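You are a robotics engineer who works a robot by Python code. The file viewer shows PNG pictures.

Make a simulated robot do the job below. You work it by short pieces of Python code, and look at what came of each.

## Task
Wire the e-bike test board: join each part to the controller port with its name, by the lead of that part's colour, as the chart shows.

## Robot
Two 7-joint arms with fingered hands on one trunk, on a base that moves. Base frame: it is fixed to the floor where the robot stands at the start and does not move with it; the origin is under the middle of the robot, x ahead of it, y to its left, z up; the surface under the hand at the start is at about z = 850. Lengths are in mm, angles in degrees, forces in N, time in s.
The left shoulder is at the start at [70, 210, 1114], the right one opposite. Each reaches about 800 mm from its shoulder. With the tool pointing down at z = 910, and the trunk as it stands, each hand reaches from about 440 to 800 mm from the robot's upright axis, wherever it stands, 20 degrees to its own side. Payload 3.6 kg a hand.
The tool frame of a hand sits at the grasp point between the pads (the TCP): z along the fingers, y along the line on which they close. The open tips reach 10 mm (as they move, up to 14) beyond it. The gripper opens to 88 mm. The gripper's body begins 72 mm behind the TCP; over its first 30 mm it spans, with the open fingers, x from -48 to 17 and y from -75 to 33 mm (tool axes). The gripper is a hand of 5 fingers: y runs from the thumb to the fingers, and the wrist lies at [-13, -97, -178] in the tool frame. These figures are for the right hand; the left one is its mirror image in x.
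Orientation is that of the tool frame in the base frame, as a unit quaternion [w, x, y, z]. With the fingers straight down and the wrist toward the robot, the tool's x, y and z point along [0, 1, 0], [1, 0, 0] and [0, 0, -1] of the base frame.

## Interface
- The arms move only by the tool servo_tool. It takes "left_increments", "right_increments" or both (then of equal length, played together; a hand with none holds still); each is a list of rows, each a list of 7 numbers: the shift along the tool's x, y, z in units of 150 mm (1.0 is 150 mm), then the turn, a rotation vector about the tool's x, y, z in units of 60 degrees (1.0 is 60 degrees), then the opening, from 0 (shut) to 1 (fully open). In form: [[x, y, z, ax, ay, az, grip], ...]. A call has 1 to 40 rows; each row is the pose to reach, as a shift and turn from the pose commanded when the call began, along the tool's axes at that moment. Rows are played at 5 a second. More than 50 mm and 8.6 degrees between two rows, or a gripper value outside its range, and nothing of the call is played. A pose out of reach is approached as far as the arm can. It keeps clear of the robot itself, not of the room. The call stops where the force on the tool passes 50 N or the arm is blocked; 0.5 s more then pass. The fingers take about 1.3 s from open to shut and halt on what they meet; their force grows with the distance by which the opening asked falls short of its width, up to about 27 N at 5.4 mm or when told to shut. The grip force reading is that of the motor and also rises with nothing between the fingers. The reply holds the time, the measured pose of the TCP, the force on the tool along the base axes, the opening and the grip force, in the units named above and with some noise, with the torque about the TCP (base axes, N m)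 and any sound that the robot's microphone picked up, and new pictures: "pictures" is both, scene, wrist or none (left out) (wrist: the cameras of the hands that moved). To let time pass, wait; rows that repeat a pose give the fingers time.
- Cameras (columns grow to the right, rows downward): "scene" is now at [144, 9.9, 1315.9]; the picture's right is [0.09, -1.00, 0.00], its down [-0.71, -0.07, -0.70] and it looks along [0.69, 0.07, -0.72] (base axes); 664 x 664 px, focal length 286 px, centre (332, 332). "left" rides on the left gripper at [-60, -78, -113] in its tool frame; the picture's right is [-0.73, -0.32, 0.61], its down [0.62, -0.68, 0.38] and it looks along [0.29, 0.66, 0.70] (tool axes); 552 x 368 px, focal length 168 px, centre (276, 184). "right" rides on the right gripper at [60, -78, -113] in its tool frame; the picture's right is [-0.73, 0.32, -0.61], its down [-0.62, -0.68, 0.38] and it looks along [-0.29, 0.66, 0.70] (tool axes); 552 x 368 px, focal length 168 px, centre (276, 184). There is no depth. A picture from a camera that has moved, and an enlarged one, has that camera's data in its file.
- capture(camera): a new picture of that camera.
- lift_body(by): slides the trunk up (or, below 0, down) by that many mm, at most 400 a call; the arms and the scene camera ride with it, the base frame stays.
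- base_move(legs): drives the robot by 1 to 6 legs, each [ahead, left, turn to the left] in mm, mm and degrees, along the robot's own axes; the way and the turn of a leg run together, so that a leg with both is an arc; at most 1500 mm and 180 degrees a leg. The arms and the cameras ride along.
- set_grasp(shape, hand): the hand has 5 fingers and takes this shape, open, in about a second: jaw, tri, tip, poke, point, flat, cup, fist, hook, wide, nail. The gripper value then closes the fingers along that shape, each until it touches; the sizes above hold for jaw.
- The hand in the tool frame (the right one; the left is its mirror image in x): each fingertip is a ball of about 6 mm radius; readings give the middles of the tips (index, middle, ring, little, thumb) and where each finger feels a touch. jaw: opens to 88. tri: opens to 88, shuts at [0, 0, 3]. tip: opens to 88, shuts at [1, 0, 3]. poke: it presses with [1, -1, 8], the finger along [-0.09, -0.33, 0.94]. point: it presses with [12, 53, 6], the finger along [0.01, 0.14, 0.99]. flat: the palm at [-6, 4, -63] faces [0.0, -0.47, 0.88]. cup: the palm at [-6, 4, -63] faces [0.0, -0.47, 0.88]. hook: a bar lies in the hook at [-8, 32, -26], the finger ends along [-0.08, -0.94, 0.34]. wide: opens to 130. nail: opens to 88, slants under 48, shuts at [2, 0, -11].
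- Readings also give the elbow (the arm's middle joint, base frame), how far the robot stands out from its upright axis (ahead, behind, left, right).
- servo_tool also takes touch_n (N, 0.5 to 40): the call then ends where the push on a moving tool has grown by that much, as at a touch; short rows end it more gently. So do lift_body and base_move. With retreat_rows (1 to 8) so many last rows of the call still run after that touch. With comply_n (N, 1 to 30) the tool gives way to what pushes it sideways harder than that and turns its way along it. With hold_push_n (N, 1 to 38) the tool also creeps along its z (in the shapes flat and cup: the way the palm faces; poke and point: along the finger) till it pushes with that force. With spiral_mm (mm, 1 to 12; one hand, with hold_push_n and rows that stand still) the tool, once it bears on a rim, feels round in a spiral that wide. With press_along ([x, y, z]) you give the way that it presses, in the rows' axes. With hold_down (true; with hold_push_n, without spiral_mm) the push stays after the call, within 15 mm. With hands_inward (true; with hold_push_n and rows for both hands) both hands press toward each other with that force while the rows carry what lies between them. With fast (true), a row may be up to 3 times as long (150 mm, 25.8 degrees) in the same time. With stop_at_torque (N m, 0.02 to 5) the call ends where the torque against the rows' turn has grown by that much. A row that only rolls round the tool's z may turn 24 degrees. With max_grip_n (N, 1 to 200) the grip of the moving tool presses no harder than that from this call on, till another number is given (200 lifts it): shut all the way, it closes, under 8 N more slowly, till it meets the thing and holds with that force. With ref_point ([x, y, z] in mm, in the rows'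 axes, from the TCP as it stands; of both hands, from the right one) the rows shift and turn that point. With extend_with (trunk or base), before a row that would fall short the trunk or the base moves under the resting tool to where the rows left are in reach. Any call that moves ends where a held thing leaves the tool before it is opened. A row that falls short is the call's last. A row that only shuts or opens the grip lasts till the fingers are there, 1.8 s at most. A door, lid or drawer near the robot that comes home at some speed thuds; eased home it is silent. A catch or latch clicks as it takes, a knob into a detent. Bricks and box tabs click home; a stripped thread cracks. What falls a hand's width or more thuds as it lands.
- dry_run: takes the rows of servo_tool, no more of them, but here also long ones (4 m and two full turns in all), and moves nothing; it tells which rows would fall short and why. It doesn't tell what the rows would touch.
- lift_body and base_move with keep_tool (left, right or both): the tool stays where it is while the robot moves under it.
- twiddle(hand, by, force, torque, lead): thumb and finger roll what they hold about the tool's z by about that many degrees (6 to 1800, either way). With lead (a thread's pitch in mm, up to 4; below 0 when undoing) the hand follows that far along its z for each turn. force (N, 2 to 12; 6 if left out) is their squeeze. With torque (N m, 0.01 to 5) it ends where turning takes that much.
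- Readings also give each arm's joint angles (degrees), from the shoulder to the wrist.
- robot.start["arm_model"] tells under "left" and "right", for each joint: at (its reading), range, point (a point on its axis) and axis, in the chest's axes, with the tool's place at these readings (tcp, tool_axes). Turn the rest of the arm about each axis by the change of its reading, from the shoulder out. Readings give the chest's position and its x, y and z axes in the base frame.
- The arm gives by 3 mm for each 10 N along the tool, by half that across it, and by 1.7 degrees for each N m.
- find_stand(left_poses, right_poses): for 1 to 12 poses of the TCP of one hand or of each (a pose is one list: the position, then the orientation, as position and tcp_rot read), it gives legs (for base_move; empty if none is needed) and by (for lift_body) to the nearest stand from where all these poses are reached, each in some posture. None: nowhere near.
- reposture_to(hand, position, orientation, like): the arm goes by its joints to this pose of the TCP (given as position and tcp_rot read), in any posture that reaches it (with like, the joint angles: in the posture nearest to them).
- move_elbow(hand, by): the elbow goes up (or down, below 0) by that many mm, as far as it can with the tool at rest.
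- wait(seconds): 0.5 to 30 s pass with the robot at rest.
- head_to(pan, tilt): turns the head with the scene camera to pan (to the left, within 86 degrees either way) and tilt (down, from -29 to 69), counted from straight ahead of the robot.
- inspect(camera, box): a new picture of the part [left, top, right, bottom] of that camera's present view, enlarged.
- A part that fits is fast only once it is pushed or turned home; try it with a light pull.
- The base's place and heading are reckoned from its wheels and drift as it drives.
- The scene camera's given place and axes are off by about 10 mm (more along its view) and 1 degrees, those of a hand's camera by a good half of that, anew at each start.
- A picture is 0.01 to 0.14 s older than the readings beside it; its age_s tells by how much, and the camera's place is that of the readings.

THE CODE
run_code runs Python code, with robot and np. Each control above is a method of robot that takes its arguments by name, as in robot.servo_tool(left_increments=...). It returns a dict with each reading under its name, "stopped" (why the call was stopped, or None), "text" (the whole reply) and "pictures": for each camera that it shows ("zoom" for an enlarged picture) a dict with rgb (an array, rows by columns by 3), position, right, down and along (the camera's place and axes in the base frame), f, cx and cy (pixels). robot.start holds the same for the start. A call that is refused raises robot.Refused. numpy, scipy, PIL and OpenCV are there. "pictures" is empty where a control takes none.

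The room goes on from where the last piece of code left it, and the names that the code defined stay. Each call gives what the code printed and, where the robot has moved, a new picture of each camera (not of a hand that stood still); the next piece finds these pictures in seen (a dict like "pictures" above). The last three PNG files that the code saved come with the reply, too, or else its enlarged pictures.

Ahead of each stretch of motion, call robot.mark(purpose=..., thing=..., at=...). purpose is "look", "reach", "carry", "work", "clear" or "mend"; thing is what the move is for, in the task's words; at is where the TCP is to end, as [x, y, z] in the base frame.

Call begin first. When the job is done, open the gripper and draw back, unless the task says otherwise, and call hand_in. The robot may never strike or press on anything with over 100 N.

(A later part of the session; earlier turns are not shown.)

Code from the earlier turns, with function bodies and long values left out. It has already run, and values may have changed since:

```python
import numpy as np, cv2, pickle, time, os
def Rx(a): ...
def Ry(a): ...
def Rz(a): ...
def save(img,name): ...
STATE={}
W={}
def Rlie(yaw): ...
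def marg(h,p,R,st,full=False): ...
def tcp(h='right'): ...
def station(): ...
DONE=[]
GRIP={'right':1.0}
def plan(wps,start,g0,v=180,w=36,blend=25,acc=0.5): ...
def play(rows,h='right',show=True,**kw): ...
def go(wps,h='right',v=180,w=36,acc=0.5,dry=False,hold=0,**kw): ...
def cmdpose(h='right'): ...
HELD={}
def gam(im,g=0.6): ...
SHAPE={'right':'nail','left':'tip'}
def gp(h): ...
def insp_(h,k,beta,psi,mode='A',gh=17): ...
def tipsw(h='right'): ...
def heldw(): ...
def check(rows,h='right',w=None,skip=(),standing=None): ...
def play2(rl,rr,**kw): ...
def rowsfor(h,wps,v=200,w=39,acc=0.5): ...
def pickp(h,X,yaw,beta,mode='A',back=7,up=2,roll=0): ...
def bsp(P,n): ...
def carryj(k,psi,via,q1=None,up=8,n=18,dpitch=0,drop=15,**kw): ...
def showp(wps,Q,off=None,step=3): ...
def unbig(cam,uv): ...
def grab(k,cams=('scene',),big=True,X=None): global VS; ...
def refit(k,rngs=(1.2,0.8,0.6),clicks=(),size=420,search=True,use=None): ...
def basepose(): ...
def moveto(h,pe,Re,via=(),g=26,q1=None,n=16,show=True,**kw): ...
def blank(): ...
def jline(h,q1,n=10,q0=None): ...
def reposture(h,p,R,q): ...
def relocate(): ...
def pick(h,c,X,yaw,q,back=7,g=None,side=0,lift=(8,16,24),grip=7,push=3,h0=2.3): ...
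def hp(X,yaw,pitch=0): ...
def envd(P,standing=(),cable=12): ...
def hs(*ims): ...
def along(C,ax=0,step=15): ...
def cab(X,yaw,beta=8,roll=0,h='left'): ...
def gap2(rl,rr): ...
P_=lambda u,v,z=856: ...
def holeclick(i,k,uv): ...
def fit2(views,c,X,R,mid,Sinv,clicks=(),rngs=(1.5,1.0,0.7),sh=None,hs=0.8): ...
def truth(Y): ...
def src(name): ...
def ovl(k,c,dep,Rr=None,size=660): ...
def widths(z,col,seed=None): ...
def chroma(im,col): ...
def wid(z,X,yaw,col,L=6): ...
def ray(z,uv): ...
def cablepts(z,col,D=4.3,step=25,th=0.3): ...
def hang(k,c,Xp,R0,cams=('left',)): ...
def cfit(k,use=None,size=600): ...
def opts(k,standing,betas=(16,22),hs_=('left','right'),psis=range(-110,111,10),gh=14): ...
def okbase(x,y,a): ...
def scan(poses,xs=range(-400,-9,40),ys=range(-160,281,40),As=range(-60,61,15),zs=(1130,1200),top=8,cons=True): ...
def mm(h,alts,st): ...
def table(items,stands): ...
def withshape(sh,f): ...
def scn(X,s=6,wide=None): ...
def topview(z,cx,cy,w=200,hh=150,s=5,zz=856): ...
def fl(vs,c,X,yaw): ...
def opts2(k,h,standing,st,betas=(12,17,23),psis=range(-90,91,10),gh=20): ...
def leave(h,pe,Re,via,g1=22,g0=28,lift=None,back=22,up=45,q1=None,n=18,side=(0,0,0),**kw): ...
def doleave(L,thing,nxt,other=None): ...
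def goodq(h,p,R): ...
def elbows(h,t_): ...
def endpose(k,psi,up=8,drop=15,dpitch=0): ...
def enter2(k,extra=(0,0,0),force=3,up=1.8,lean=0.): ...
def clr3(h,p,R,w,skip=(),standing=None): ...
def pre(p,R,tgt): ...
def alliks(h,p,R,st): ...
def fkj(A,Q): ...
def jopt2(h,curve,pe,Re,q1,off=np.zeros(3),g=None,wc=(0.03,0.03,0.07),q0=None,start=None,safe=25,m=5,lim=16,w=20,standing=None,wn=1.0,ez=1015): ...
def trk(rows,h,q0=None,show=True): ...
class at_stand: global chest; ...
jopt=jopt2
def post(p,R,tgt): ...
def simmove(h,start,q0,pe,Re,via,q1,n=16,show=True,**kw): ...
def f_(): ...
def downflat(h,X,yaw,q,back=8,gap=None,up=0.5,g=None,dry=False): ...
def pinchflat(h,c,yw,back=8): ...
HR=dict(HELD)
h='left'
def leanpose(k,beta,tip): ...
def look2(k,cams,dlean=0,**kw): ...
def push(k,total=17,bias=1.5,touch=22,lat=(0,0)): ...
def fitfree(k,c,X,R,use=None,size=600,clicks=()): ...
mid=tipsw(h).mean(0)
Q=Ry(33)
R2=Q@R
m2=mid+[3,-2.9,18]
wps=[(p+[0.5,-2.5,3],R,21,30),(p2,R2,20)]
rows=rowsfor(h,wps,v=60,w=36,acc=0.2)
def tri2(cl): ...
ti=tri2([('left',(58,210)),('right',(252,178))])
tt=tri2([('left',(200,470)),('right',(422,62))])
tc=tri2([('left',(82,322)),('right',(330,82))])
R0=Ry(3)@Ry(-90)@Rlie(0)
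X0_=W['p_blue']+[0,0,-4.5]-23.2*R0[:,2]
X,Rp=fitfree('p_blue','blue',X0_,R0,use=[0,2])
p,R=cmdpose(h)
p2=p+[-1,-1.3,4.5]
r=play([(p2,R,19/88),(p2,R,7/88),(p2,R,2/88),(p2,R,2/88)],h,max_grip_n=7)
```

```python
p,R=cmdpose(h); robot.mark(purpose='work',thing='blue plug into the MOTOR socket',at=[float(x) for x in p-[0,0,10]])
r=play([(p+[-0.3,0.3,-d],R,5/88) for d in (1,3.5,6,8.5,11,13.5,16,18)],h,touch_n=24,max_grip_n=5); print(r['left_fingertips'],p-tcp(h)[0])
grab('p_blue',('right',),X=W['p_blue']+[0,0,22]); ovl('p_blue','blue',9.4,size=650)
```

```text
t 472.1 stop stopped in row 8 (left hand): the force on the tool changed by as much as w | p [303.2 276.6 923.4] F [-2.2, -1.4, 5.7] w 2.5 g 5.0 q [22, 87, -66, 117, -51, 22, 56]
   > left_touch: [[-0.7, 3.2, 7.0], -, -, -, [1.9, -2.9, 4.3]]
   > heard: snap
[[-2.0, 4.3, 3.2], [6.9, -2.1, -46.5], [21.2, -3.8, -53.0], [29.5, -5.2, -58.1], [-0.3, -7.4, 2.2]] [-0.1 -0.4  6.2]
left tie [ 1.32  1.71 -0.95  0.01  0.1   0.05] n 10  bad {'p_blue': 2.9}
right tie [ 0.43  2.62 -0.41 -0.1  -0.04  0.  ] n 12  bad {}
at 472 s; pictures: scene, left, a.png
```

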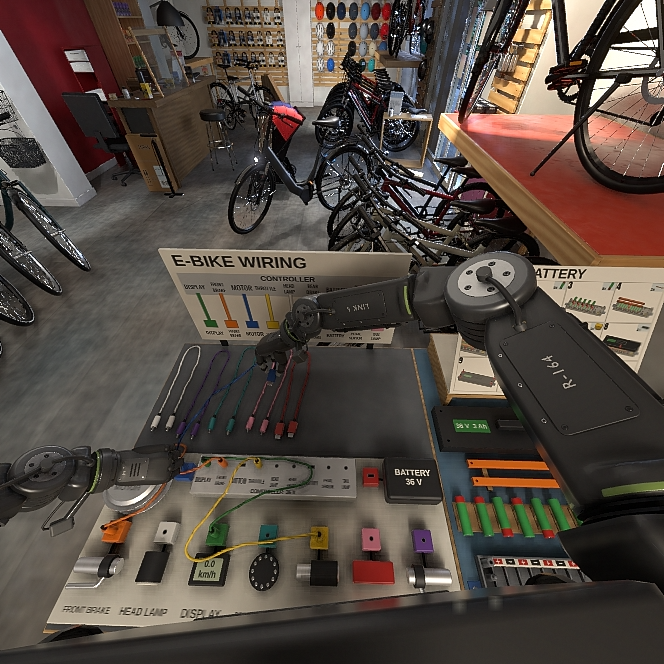

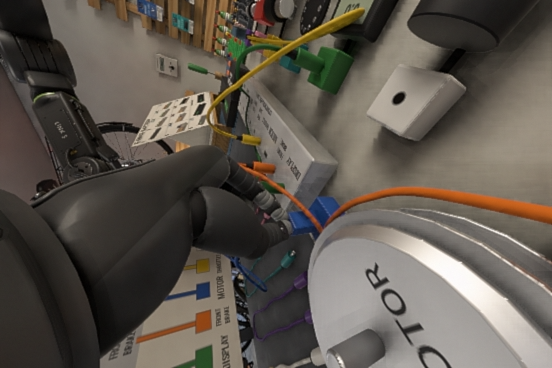

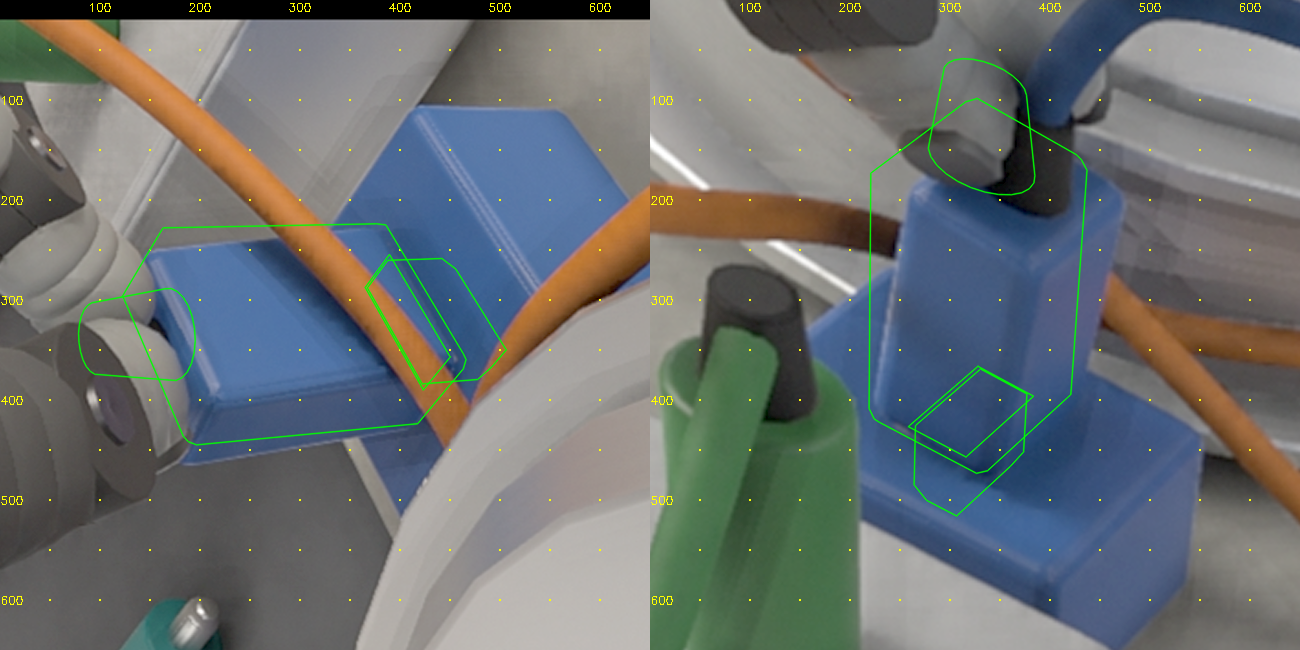

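```python
DONE.append('p_blue'); h='left'
pe,Re=pickp('left',[470,290,1015],15,5); q1=goodq(h,pe,Re)
p,R=tcp(h); p0=p+[0,0,3]; p1=p+[-10,0,14]; p2=p+[-16,6,55]
wps,Q=jopt(h,bsp([p2,p2+[20,20,50],pe+[-70,20,10],pe],14),pe,Re,np.array([60,45,-90,90,-60,45,110.]),g=22,start=(p2,R),wc=(0.05,0.05,0.1)); showp(wps,Q,np.zeros(3),2)
WLv=[(p1,R,20,80),(p2,R,22,140)]+wps; rl=plan(WLv,(p0,R),20/88,200,39,acc=0.4); check(rl,h); t_=trk(rl,h); LP=(p0,R)
HL=dict(HELD); HELD.clear(); HELD.update(HR); X,Rp=look2(None,('scene',),size=500); HR=dict(HELD)
```

```text
goal q 21 [94, 53, -118, 74, -39, 60, 100] [91, 54, -113, 74, -42, 61, 102]
   [ 303.  293. 1001.] z [ 0.5 -0.1 -0.9] [29, 98, -66, 122, -33, 28, 50]
   [ 329.  299. 1014.] z [ 0.5 -0.2 -0.9] [32, 95, -67, 116, -24, 33, 47]
   [ 360.  301. 1020.] z [ 0.5 -0.3 -0.8] [35, 89, -65, 108, -22, 40, 51]
   [ 391.  302. 1023.] z [ 0.4 -0.3 -0.9] [40, 82, -64, 100, -28, 46, 63]
   [ 422.  301. 1024.] z [ 0.3 -0.3 -0.9] [48, 75, -66, 92, -39, 53, 79]
   [ 453.  297. 1022.] z [ 0.1 -0.2 -1. ] [58, 66, -70, 84, -52, 61, 96]
   [ 478.  291. 1019.] z [-0.1 -0.  -1. ] [69, 55, -77, 74, -64, 72, 110]
rows 12 clear [(5.9, 'p_blue', 13, 0), (79.9, 'axle', 17, 4), (118.5, 'motor', 16, 6)] | dry: every row is in reach 
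rows 12 err 0.0 margins [26, 23, 21, 22, 28, 37, 32, 24, 18, 13, 8, 8] end [66, 55, -72, 74, -66, 73, 111] min elbow z 1221 max step 15
right tie [ 0.43  2.62 -0.41 -0.1  -0.04  0.  ] n 12  bad {}
scene tie [ 1.65  0.4  -0.23 -0.    0.13 -0.02] n 11  bad {}
pts [('r', 0, 40), ('r', 1, 26), ('s', 0, 31), ('s', 1, 7)] shift [-0.12 -0.21  0.25] sd tip [0.55 0.3  0.92] sd ang [0.78 1.89]
held: pitch 31.1 skew 0.0 pinch (h,side,fwd) [ 3.1  -0.17 -8.03]
at 472 s; pictures: scene, a.png
```

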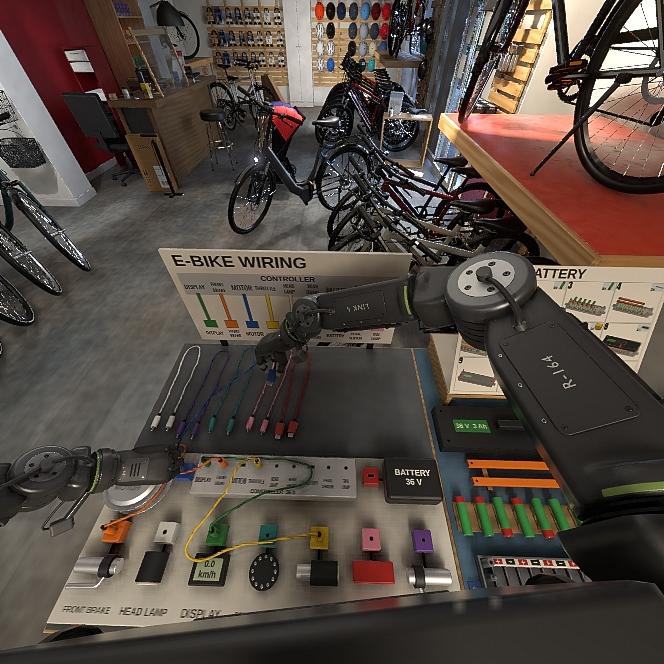

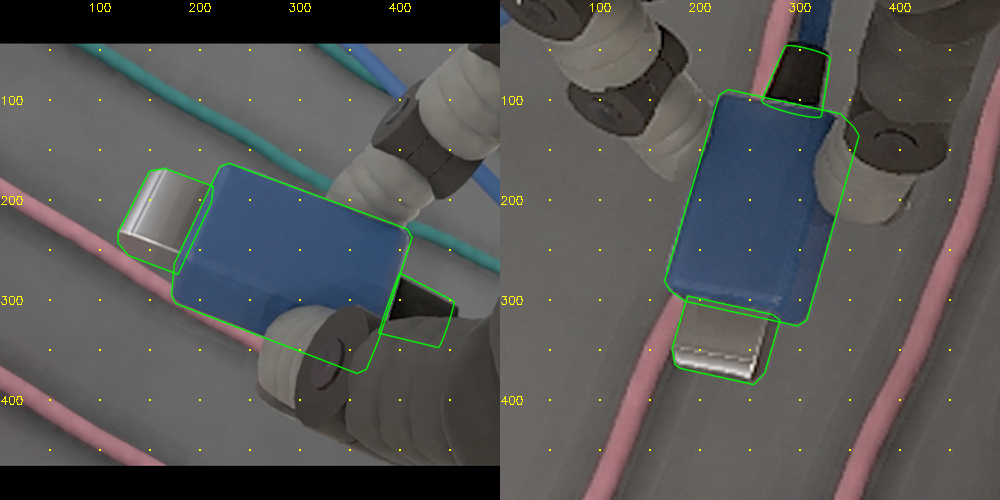

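```python
def camof(h,p,R):
    sg=1 if h=='right' else -1; c=p+R@np.array([60*sg,-78,-113.]); ax=np.array([[-0.73,0.32*sg,-0.61*sg],[-0.62*sg,-0.68,0.38],[-0.29*sg,0.66,0.70]]); return c,ax@R.T
def seeat(h,p,R,X):
    c,ax=camof(h,p,R); d=ax@(np.array(X)-c); return c.round(0),(np.array([276,184])+168*d[:2]/d[2]).round(0)
for yw_,be,ro in ((0,0,-20),(-15,0,-25),(0,5,-25)):
    pe,Re=pickp('left',[490,270,1010],yw_,be,roll=ro); print(Re[:,2],marg('left',pe,Re,station()),seeat('left',pe,Re,W['c_blue']))
pe,Re=pickp('left',[490,270,1010],0,0,roll=-22)
wps,Q=jopt('left',bsp([p2,p2+[20,20,50],pe+[-70,20,10],pe],14),pe,Re,np.array([60,45,-90,90,-60,45,110.]),g=22,start=(p2,R),wc=(0.05,0.05,0.1)); showp(wps,Q,np.zeros(3),2)
WLv=[(p1,R,20,80),(p2,R,22,140)]+wps; rl=plan(WLv,(p0,R),20/88,200,39,acc=0.4); t_=trk(rl,'left')
wr,Q=carryj('c_blue',0,[[420,125,1015],[335,150,1020]],q1=np.array([25,6,-89,105,-30,-66,-2.]),up=12,drop=40,wc=(0.05,0.05,0.08),n=16); showp(wr,Q,None,2)
rr=rowsfor('right',wr,v=130,w=36); check(rr,'right'); t_=trk(rr,'right'); gap2(rl,rr); print(elbows('right',[x[:3] for x in t_])[1][::4,3].round(0).tolist())
blank()
```

```text
[ 0.   -0.34 -0.94] 4 (array([ 438.,  382., 1094.]), array([415., 133.]))
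[-0.11 -0.41 -0.91] -1 (array([ 470.,  398., 1084.]), array([383., 149.]))
[-0.09 -0.42 -0.9 ] -1 (array([ 448.,  391., 1088.]), array([414., 152.]))
   [ 307.  291. 1001.] z [ 0.5 -0.1 -0.9] [29, 97, -66, 121, -32, 29, 48]
   [ 336.  293. 1013.] z [ 0.5 -0.2 -0.8] [33, 94, -67, 115, -22, 34, 43]
   [ 370.  292. 1018.] z [ 0.5 -0.3 -0.8] [35, 87, -65, 106, -19, 42, 44]
   [ 402.  288. 1020.] z [ 0.5 -0.4 -0.8] [40, 79, -65, 96, -22, 50, 51]
   [ 435.  284. 1020.] z [ 0.4 -0.4 -0.8] [47, 70, -67, 85, -28, 59, 62]
   [ 471.  277. 1017.] z [ 0.2 -0.4 -0.9] [57, 59, -71, 70, -35, 70, 72]
   [ 498.  270. 1015.] z [ 0.  -0.4 -0.9] [66, 45, -76, 50, -41, 84, 78]
rows 12 err 0.0 margins [26, 24, 21, 22, 27, 35, 32, 22, 12, 3, 1, 1] end [78, 45, -103, 50, -22, 80, 70] min elbow z 1203 max step 21
   [471. 114. 982.] z [-0.   0.4 -0.9] [76, 19, -104, 81, -51, 20, 125]
   [445. 119. 994.] z [ 0.2  0.6 -0.8] [60, 27, -90, 92, -55, 11, 104]
   [426. 123. 998.] z [ 0.4  0.6 -0.6] [48, 29, -85, 101, -64, -3, 92]
   [ 398.  132. 1005.] z [ 0.6  0.6 -0.5] [40, 27, -86, 106, -72, -20, 82]
   [ 372.  138. 1006.] z [ 0.8  0.5 -0.4] [34, 24, -89, 109, -71, -35, 63]
   [350. 144. 999.] z [ 0.9  0.3 -0.3] [30, 18, -91, 110, -63, -48, 40]
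   [329. 152. 990.] z [ 0.9  0.1 -0.4] [28, 10, -93, 111, -49, -62, 17]
   [315. 153. 971.] z [ 0.9 -0.  -0.5] [29, 3, -91, 110, -30, -76, -3]
rows 24 clear [(8.7, 'c_orange', 4, 23), (27.4, 'c_yellow', 13, 20), (45.0, 'p_yellow', 68, 14)] | dry: every row is in reach 
rows 24 err 0.0 margins [23, 28, 34, 40, 44, 47, 50, 48, 45, 42, 39, 37, 36, 35, 31, 25, 19, 14, 10, 7, 7, 9, 11, 12] end [24, 4, -90, 104, -35, -69, -1] min elbow z 1021 max step 11
hands gap 120
[[383.0, -229.0, 1287.0], [366.0, -303.0, 1213.0], [311.0, -346.0, 1129.0], [276.0, -329.0, 1083.0], [242.0, -265.0, 1044.0], [218.0, -221.0, 1031.0]]
at 472 s; pictures: scene, a.png
```

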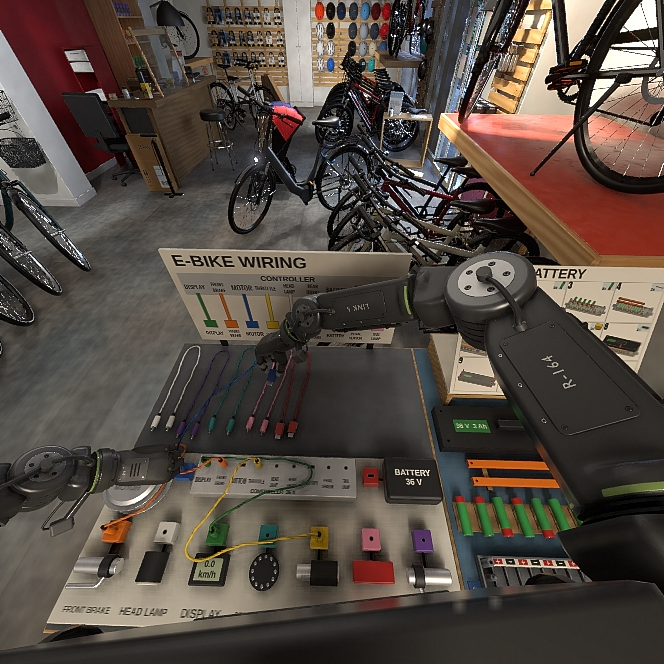

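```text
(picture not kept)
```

```python
for X_,yw_,be,ro in (([480,290,1010],15,0,15),([480,300,1010],10,0,25),([470,300,1010],30,0,10),([480,300,1000],10,-10,15)):
    pe,Re=pickp('left',X_,yw_,be,roll=ro); print(Re[:,2],marg('left',pe,Re,station()),seeat('left',pe,Re,W['c_blue']))
rows=[insp_('right','c_blue',be,0,gh=29)+(0,) for be in range(31,66,5)]; t2=trk(rows,'right',t_[-1][0]); print([x[0].round(0).astype(int).tolist() for x in t2[::2]]); print([marg('right',p_,R_,station()) for p_,R_,_ in rows]); print(alliks('right',*rows[5][:2],station())[::3])
blank()
```

```text
[-0.07  0.25 -0.97] 22 (array([ 418.,  320., 1144.]), array([398.,  80.]))
[-0.07  0.42 -0.91] 21 (array([ 425.,  312., 1149.]), array([369.,  58.]))
[-0.09  0.15 -0.98] 28 (array([ 397.,  322., 1139.]), array([440.,  93.]))
[ 0.13  0.28 -0.95] 30 (array([ 401.,  335., 1122.]), array([381.,  40.]))
rows 7 err 0.0 margins [17, 17, 16, 16, 15, 14, 14] end [28, 5, -77, 106, 5, -67, -8] min elbow z 1022 max step 6
[[24, 5, -90, 102, -34, -64, -1], [25, 5, -85, 105, -22, -65, -5], [26, 5, -81, 106, -8, -66, -7], [28, 5, -77, 106, 5, -67, -8]]
[16, 19, 17, 16, 16, 18, 21]
[(18, [73, -3, -120, 106, 11, -63, 47], 1200), (17, [2, -5, -57, 106, -9, -64, -38], 1000), (16, [63, 2, -111, 106, 8, -65, 33], 1151), (16, [59, 3, -107, 106, 7, -65, 29], 1136), (15, [55, 5, -104, 106, 6, -66, 24], 1120), (15, [20, 4, -73, 106, -4, -66, -16], 1017), (15, [43, 6, -94, 106, 3, -66, 11], 1077), (14, [32, 6, -83, 106, -1, -67, -2], 1042), (14, [83, -9, -128, 106, 13, -60, 60], 1247), (9, [-10, -14, -47, 106, -12, -61, -56], 1012), (6, [92, -17, -136, 106, 14, -57, 74], 1291)]
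at 472 s; pictures: a.png
```

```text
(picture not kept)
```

```python
pe,Re=pickp('left',[480,295,1010],12,-3,roll=15)
wps,Q=jopt('left',bsp([p2,p2+[20,20,50],pe+[-70,20,10],pe],14),pe,Re,np.array([60,45,-90,90,-60,45,110.]),g=22,start=(p2,R),wc=(0.05,0.05,0.1))
WLv=[(p1,R,20,80),(p2,R,22,140)]+wps
robot.mark(purpose='clear',thing='blue plug in the MOTOR socket',at=[float(x) for x in p2])
play([(p0,R,10/88),(p0,R,20/88)],'left',max_grip_n=200)
rl=rowsfor('left',WLv,v=200,acc=0.4); t_=trk(rl,'left'); gap2(rl,rr)
robot.mark(purpose='carry',thing='blue plug to the controller port MOTOR',at=[float(x) for x in rr[-1][0]])
play2(rl,rr,max_grip_n=18); print(STATE['right_fingertips'])
X,Rp=look2('c_blue',('left','scene'),size=600)
a=scn([306,270,900]); save(gam(a['rgb']),'b')
```

```text
t 473.5 stop  | p [303.9 277.2 924.1] F [-0.1, 0.0, -0.1] w 21.6 g 0.0 q [22, 88, -66, 117, -52, 22, 57]
rows 14 err 0.0 margins [26, 24, 21, 20, 24, 32, 39, 32, 26, 21, 17, 13, 10, 10] end [71, 54, -78, 82, -83, 71, 118] min elbow z 1229 max step 16
hands gap 133
t 478.9 stop  | p [ 485.6  294.9 1014.3] F [-0.3, 0.5, -0.7] w 22.9 g 0.0 q [69, 54, -76, 83, -84, 72, 119]
t 478.9 stop  | p [309.8 152.  938.8] F [1.1, 0.9, 0.6] w 10.9 g 8.0 q [22, 4, -88, 104, -37, -68, -3]
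   > right_touch: [[1.8, 9.2, 4.2], -, -, -, [0.2, -8.4, 3.3]]
[[-0.1, 13.2, 4.3], [-7.1, -1.8, -50.6], [-20.8, -4.6, -54.2], [-31.1, -4.3, -60.0], [0.2, -11.1, 2.9]]
right tie [-0.19  0.74 -0.5  -0.07 -0.1  -0.02] n 12  bad {}
left tie [ 3.13  0.56  0.95 -0.02 -0.01  0.02] n 10 hole bad {}
scene tie [ 0.06  0.05 -0.26  0.01  0.01 -0.02] n 7  bad {}
pts [('r', 0, 27), ('r', 1, 18), ('l', 0, 9), ('l', 1, 3), ('s', 0, 10)] shift [-0.3  -0.01  0.04] sd tip [0.45 0.41 0.33] sd ang [0.81 1.12]
held: pitch 27.9 skew -1.6 pinch (h,side,fwd) [ 3.02 -0.07 -8.76]
TIP-HOLE [-0.14  0.4   9.21] lean xy deg [-3.06 -1.48] wide [ 0.03  1.   -0.03]
scene tie [ 0.02  0.06 -0.12  0.    0.   -0.02] n 3  bad {}
at 479 s; pictures: scene, right, left, a.png, b.png
```

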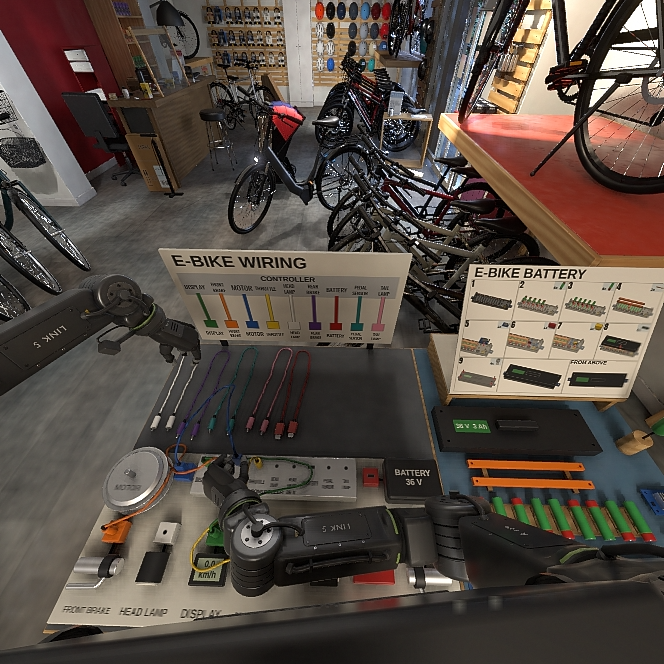

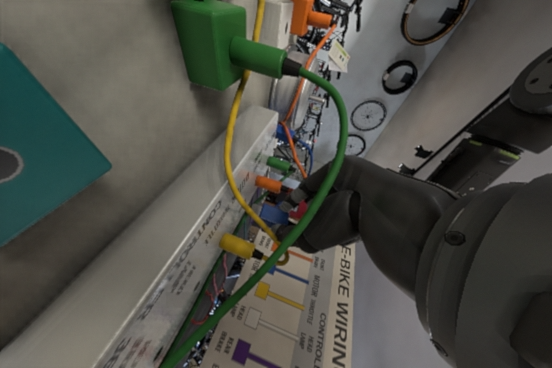

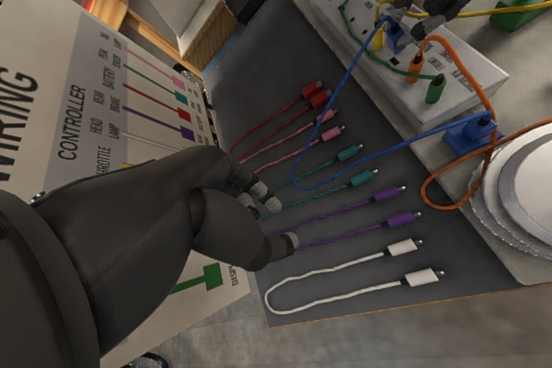

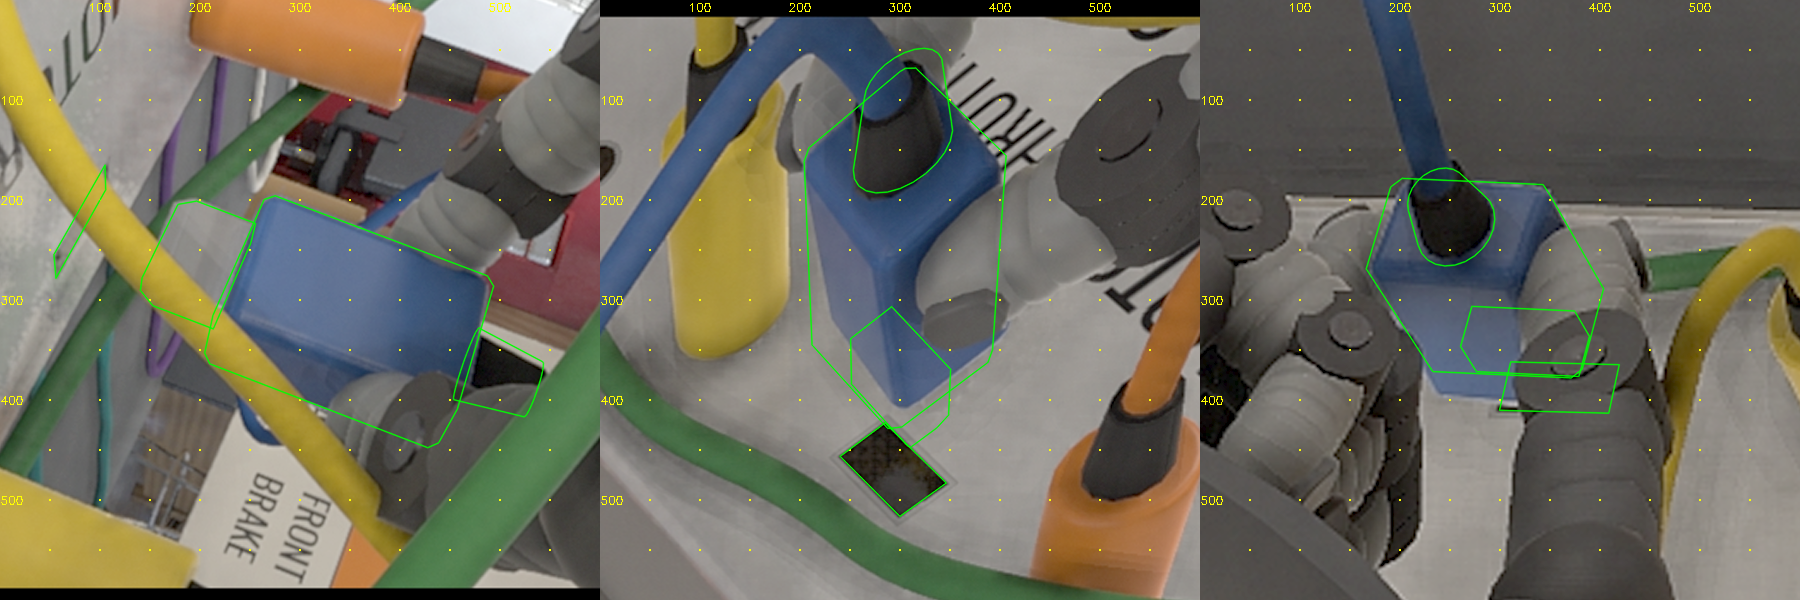

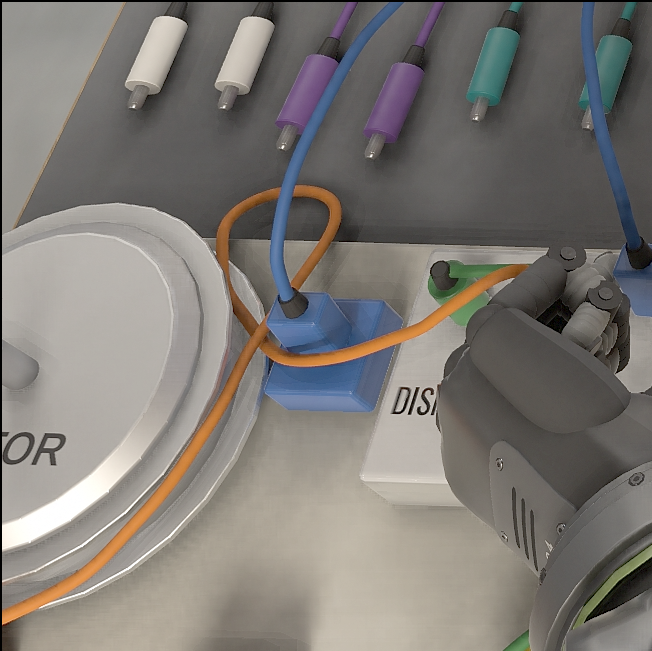

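```python
def redo(k,dlean=0,dy=0,**kw):
    c_=gp(HELD['h']); p,Rt=tcp(HELD['h']); Q=Rt.T@Rx(dy)@Ry(dlean)@Rt; HELD['X0'],HELD['R0']=c_+Q@(HELD['Xin']-c_),Q@HELD['Rin']; return refit(k,search=False,**kw)
X,Rp=redo('c_blue',5,size=600)
```

```text
pts [('r', 0, 30), ('r', 1, 25), ('l', 0, 41), ('l', 1, 6), ('s', 0, 13), ('s', 1, 4)] shift [-0.44 -0.12 -0.03] sd tip [0.17 0.29 0.23] sd ang [0.64 0.49]
held: pitch 21.6 skew -4.5 pinch (h,side,fwd) [ 3.1  -0.04 -8.68]
TIP-HOLE [-3.86 -1.33  9.34] lean xy deg [-9.53 -4.02] wide [ 0.07  0.99 -0.08]
at 479 s; pictures: a.png
```

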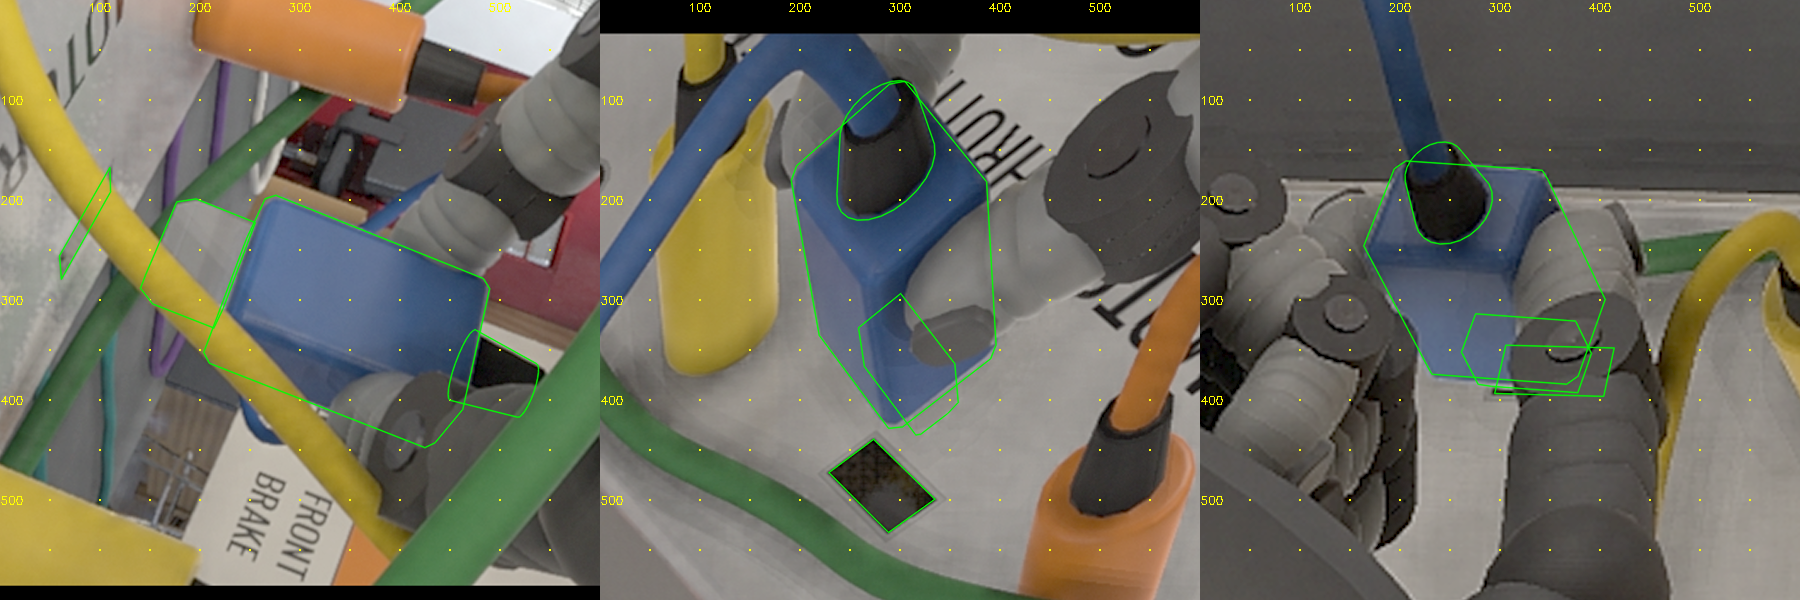

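```python
h='right'; pa,Ra=leanpose('c_blue',30,[0,0,1.7]); print(clr3(h,pa,Ra,13,skip=('c_blue',)),(Ra@HELD['R'])[:,2],(Ra@HELD['R'])[:,1]); t_=trk([(pa,Ra,0)],h)
robot.mark(purpose='carry',thing='blue plug to the controller port MOTOR',at=[float(x) for x in pa])
go([(pa,Ra,0)],h,v=40,w=20,acc=0.2,max_grip_n=18)
X,Rp=look2('c_blue',('left','scene'),size=600)
```

```text
[(3.6, 'c_yellow', 16), (10.4, 'c_orange', 4), (25.7, 'ctrl', 13)] [-0.15  0.   -0.99] [ 0.  1. -0.]
rows 1 err 0.0 margins [22] end [22, 8, -89, 104, -40, -59, 2] min elbow z 1018 max step 0
t 480.3 stop  | p [312.7 149.5 930.2] F [-1.2, 1.3, 1.6] w 8.8 g 8.3 q [22, 8, -89, 104, -39, -60, 2]
   > right_touch: [[0.0, 10.3, 4.6], -, -, -, [-1.6, -7.3, 2.8]]
right tie [ 0.76  1.74 -0.82 -0.04 -0.11 -0.1 ] n 10  bad {}
left tie [ 2.99  0.59  0.92 -0.01 -0.01  0.03] n 9  bad {}
scene tie [ 0.06  0.08 -0.28  0.01  0.01 -0.03] n 7  bad {}
pts [('r', 0, 33), ('r', 1, 22), ('l', 0, 43), ('l', 1, 12), ('s', 0, 15), ('s', 1, 10)] shift [ 0.24  0.3  -0.04] sd tip [0.15 0.26 0.2 ] sd ang [0.55 0.47]
held: pitch 21.6 skew -4.2 pinch (h,side,fwd) [ 2.14 -0.87 -8.38]
TIP-HOLE [-0.04 -1.18  2.14] lean xy deg [-8.63  0.17] wide [0.02 1.   0.  ]
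at 480 s; pictures: scene, right, a.png
```

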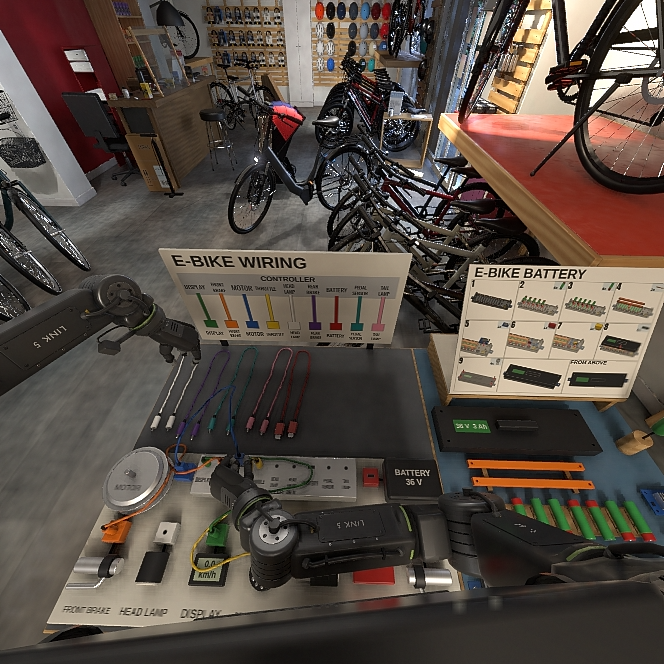

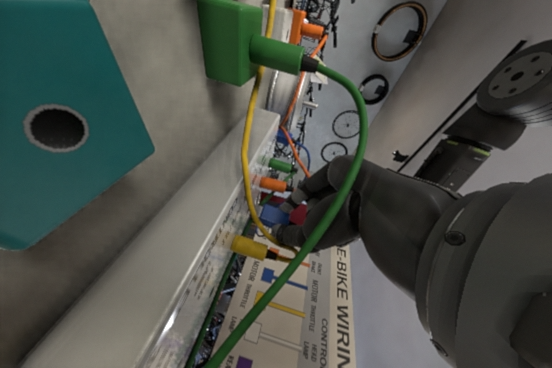

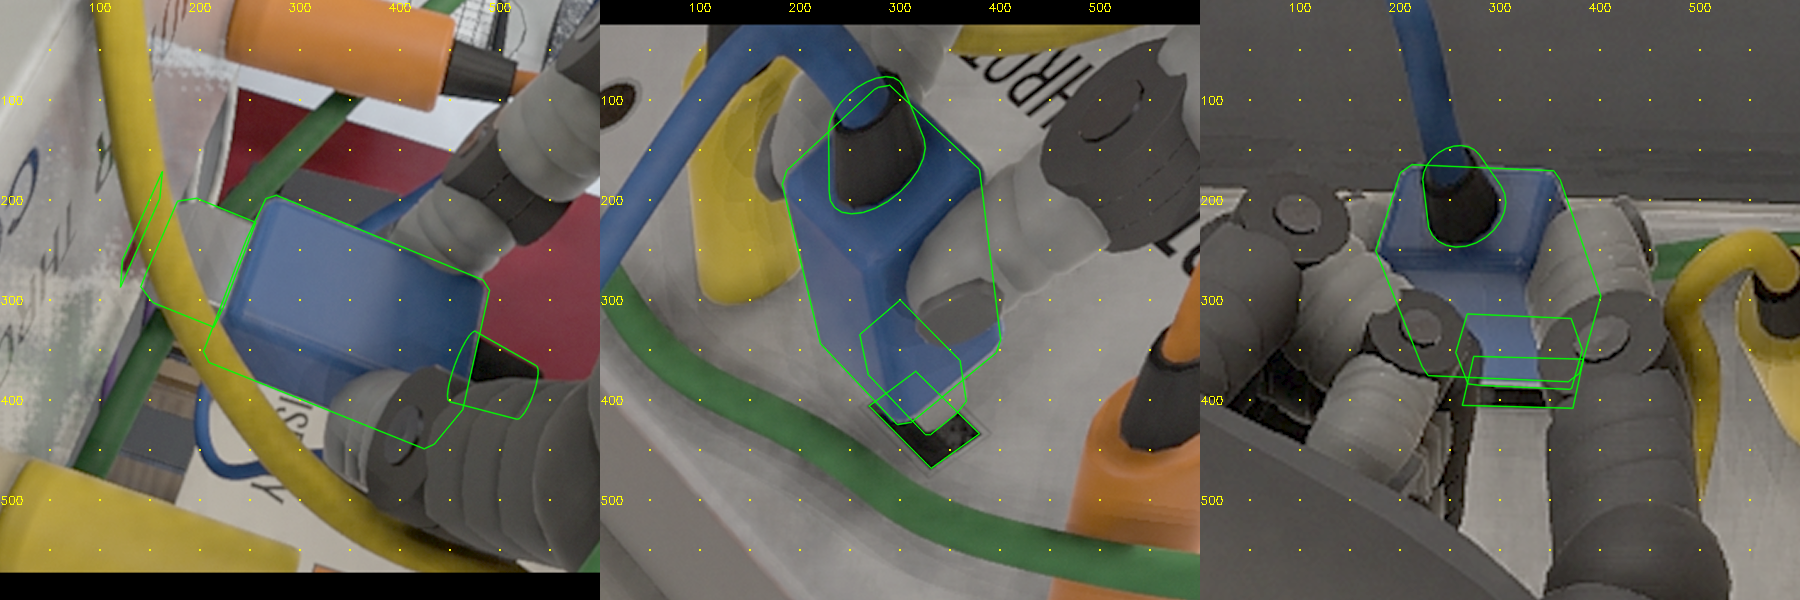

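```python
p,R=tcp(h); Xw,Rw=heldw(); tip=Xw+23.2*Rw[:,2]; Q=Rz(1.0); R2=Q@R; p2=tip+Q@(p-tip)+[0.1,1.2,0]
robot.mark(purpose='work',thing='blue plug into the controller port MOTOR',at=[float(x) for x in p2+[-4.5,0,-11]])
r=play([(p2+d,R2,0) for d in ([0,0,-0.8],[0,0,-2.8],[-0.3,0,-4.4],[-2.2,0,-5.2],[-4.3,0,-6],[-4.4,0,-8],[-4.4,0,-10])],h,touch_n=4,max_grip_n=14); print(tcp(h)[0]-p2)
X,Rp=look2('c_blue',('left','scene'),dlean=-6,size=600)
```

```text
t 482.4 stop stopped in row 7 (right hand): the force on the tool changed by as much as  | p [309.4 152.8 923.9] F [0.2, 1.4, 2.5] w 8.6 g 13.3 q [22, 8, -89, 103, -40, -58, 3]
   > right_touch: [[2.0, 10.8, 3.8], -, -, -, [-1.8, -6.9, 2.1]]
[-3.44  2.16 -6.3 ]
right tie [-1.15  1.24 -0.39 -0.02 -0.14 -0.09] n 12  bad {}
left tie [ 3.03  0.56  0.97 -0.01 -0.01  0.03] n 9  bad {}
scene tie [ 0.06  0.09 -0.27  0.01  0.01 -0.02] n 7  bad {}
pts [('r', 0, 30), ('r', 1, 14), ('l', 0, 32), ('l', 1, 4), ('s', 0, 18)] shift [0.39 0.39 0.04] sd tip [0.42 0.38 0.26] sd ang [0.72 0.72]
held: pitch 29.5 skew -9.9 pinch (h,side,fwd) [ 2.85 -0.45 -8.59]
TIP-HOLE [ 0.32  0.15 -3.84] lean xy deg [-0.44 -5.  ] wide [-0.05  0.99 -0.09]
at 483 s; pictures: scene, right, a.png
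```

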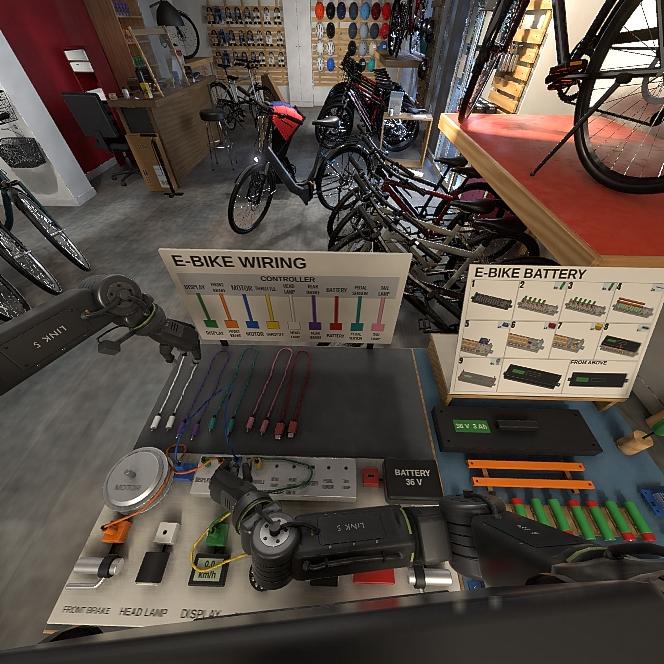

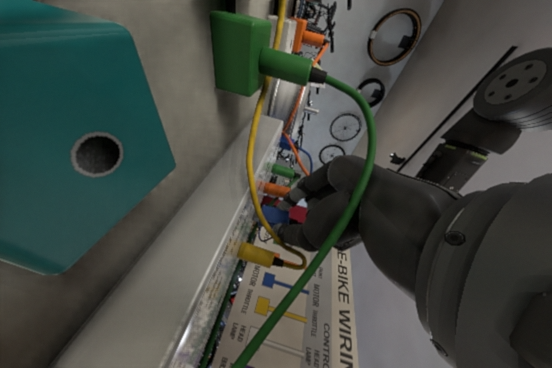

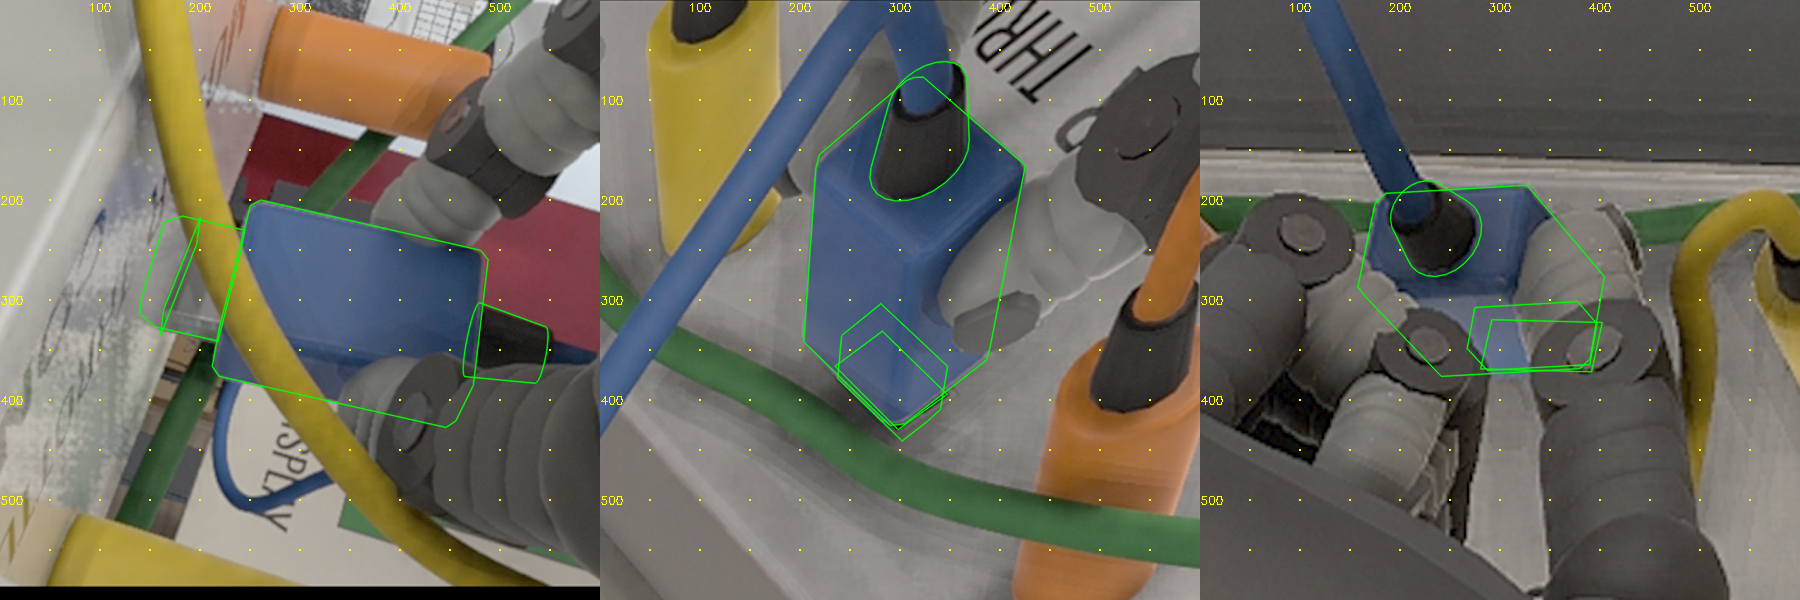

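```python
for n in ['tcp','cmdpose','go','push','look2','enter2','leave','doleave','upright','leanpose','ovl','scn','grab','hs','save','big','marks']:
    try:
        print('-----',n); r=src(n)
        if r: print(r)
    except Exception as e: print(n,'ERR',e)
print(HELD); print(SHAPE,GRIP,DONE)
blank()
```

```text
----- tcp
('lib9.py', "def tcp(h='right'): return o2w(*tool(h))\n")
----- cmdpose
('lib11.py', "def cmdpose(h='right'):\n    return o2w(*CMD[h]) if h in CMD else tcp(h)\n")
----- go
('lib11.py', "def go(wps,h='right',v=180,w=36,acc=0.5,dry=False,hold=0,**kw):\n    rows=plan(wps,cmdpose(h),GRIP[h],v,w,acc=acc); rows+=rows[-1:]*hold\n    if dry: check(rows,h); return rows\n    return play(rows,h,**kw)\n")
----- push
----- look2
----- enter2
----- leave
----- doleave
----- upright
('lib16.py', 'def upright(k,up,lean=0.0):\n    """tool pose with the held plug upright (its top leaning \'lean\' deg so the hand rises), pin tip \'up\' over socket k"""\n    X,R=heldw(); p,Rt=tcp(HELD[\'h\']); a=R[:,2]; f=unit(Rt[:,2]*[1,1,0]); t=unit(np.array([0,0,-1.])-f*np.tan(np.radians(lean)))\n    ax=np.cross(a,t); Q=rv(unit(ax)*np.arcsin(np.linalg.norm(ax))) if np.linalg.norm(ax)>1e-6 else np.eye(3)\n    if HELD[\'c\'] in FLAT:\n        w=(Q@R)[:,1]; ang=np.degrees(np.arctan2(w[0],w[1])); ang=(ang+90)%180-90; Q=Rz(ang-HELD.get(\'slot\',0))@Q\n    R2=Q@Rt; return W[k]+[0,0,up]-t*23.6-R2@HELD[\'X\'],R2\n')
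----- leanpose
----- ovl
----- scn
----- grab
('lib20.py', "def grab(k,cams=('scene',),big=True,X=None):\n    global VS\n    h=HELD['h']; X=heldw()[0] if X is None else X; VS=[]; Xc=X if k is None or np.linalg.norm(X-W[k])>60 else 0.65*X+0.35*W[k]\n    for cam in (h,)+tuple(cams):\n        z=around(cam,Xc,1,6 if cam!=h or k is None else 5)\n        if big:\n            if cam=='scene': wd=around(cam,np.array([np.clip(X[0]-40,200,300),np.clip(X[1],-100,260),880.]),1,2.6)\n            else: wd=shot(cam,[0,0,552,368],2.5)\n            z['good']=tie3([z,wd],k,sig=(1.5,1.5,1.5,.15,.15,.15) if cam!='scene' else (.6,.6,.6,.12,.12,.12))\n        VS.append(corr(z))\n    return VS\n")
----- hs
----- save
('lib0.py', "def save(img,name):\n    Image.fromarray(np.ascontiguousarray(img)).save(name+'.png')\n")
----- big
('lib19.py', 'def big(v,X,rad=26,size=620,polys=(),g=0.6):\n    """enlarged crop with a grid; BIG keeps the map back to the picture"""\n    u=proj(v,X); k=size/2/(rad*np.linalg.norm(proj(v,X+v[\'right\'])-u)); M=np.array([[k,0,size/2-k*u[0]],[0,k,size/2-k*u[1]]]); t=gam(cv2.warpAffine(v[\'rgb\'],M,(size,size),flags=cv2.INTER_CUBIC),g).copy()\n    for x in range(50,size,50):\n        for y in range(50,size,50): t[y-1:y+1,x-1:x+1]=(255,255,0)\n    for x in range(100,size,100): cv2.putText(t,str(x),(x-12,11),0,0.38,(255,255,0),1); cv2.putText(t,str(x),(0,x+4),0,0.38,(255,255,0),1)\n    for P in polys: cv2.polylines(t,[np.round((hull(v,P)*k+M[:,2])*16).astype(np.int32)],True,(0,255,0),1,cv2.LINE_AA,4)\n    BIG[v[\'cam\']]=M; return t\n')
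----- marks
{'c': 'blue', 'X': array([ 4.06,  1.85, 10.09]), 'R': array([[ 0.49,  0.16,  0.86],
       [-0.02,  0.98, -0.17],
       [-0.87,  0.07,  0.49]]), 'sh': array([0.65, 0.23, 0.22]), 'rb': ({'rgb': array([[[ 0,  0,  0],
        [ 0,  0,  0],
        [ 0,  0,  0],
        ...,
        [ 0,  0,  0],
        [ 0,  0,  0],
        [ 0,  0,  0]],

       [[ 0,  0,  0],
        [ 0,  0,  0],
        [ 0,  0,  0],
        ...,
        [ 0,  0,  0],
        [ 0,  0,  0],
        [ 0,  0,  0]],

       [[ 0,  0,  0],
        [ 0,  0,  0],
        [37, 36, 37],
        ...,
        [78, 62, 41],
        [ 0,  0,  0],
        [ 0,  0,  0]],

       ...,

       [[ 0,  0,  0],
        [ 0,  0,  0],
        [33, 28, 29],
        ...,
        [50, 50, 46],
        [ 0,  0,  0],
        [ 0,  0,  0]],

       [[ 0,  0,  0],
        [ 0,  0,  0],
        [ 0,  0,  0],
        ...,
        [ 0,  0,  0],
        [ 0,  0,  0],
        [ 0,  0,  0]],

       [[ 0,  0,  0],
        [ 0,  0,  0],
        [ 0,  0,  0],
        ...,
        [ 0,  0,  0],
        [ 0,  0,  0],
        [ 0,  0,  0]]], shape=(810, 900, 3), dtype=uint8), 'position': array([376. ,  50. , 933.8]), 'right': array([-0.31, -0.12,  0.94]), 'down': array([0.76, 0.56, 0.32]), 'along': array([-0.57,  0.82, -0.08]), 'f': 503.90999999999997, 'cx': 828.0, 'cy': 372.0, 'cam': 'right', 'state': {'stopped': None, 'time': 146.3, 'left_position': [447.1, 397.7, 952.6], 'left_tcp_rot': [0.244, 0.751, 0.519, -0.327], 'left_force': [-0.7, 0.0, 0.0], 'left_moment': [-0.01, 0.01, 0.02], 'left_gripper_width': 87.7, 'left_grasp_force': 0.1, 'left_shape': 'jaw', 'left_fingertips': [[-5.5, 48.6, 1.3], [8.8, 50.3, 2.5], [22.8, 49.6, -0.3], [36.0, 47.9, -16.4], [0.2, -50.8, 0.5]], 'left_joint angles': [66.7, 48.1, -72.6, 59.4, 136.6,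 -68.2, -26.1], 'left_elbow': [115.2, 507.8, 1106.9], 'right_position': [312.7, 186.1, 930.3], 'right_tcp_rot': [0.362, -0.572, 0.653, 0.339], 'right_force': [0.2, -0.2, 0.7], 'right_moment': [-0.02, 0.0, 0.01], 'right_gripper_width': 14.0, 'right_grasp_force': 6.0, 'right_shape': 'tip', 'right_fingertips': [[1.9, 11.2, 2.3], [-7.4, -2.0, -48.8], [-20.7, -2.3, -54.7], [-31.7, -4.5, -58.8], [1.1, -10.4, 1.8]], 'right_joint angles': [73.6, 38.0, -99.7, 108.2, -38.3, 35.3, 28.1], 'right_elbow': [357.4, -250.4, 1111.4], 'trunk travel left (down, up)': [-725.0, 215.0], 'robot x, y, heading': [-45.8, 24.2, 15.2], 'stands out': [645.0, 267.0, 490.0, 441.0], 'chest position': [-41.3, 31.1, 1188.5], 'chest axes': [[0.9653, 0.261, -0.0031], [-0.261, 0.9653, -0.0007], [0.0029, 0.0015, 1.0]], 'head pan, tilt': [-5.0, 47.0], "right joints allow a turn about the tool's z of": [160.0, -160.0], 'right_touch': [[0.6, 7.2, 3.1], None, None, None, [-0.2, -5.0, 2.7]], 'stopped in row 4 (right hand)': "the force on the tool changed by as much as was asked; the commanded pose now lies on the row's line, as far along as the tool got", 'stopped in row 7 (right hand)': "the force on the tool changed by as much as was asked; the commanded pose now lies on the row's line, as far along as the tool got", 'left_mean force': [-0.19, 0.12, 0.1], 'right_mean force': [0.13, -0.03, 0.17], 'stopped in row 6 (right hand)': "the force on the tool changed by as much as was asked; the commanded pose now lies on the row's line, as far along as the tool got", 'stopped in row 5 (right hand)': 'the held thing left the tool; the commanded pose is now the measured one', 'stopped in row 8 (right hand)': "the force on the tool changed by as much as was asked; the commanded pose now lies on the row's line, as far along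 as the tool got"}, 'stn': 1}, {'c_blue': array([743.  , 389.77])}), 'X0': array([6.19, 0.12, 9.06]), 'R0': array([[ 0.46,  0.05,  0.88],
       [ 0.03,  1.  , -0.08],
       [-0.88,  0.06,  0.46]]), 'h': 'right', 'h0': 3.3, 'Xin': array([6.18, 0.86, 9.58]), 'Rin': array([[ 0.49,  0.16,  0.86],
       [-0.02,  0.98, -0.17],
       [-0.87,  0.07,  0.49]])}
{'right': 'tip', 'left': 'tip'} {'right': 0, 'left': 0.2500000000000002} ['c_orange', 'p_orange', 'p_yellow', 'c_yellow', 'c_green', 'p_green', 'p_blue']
at 483 s; pictures: a.png
```

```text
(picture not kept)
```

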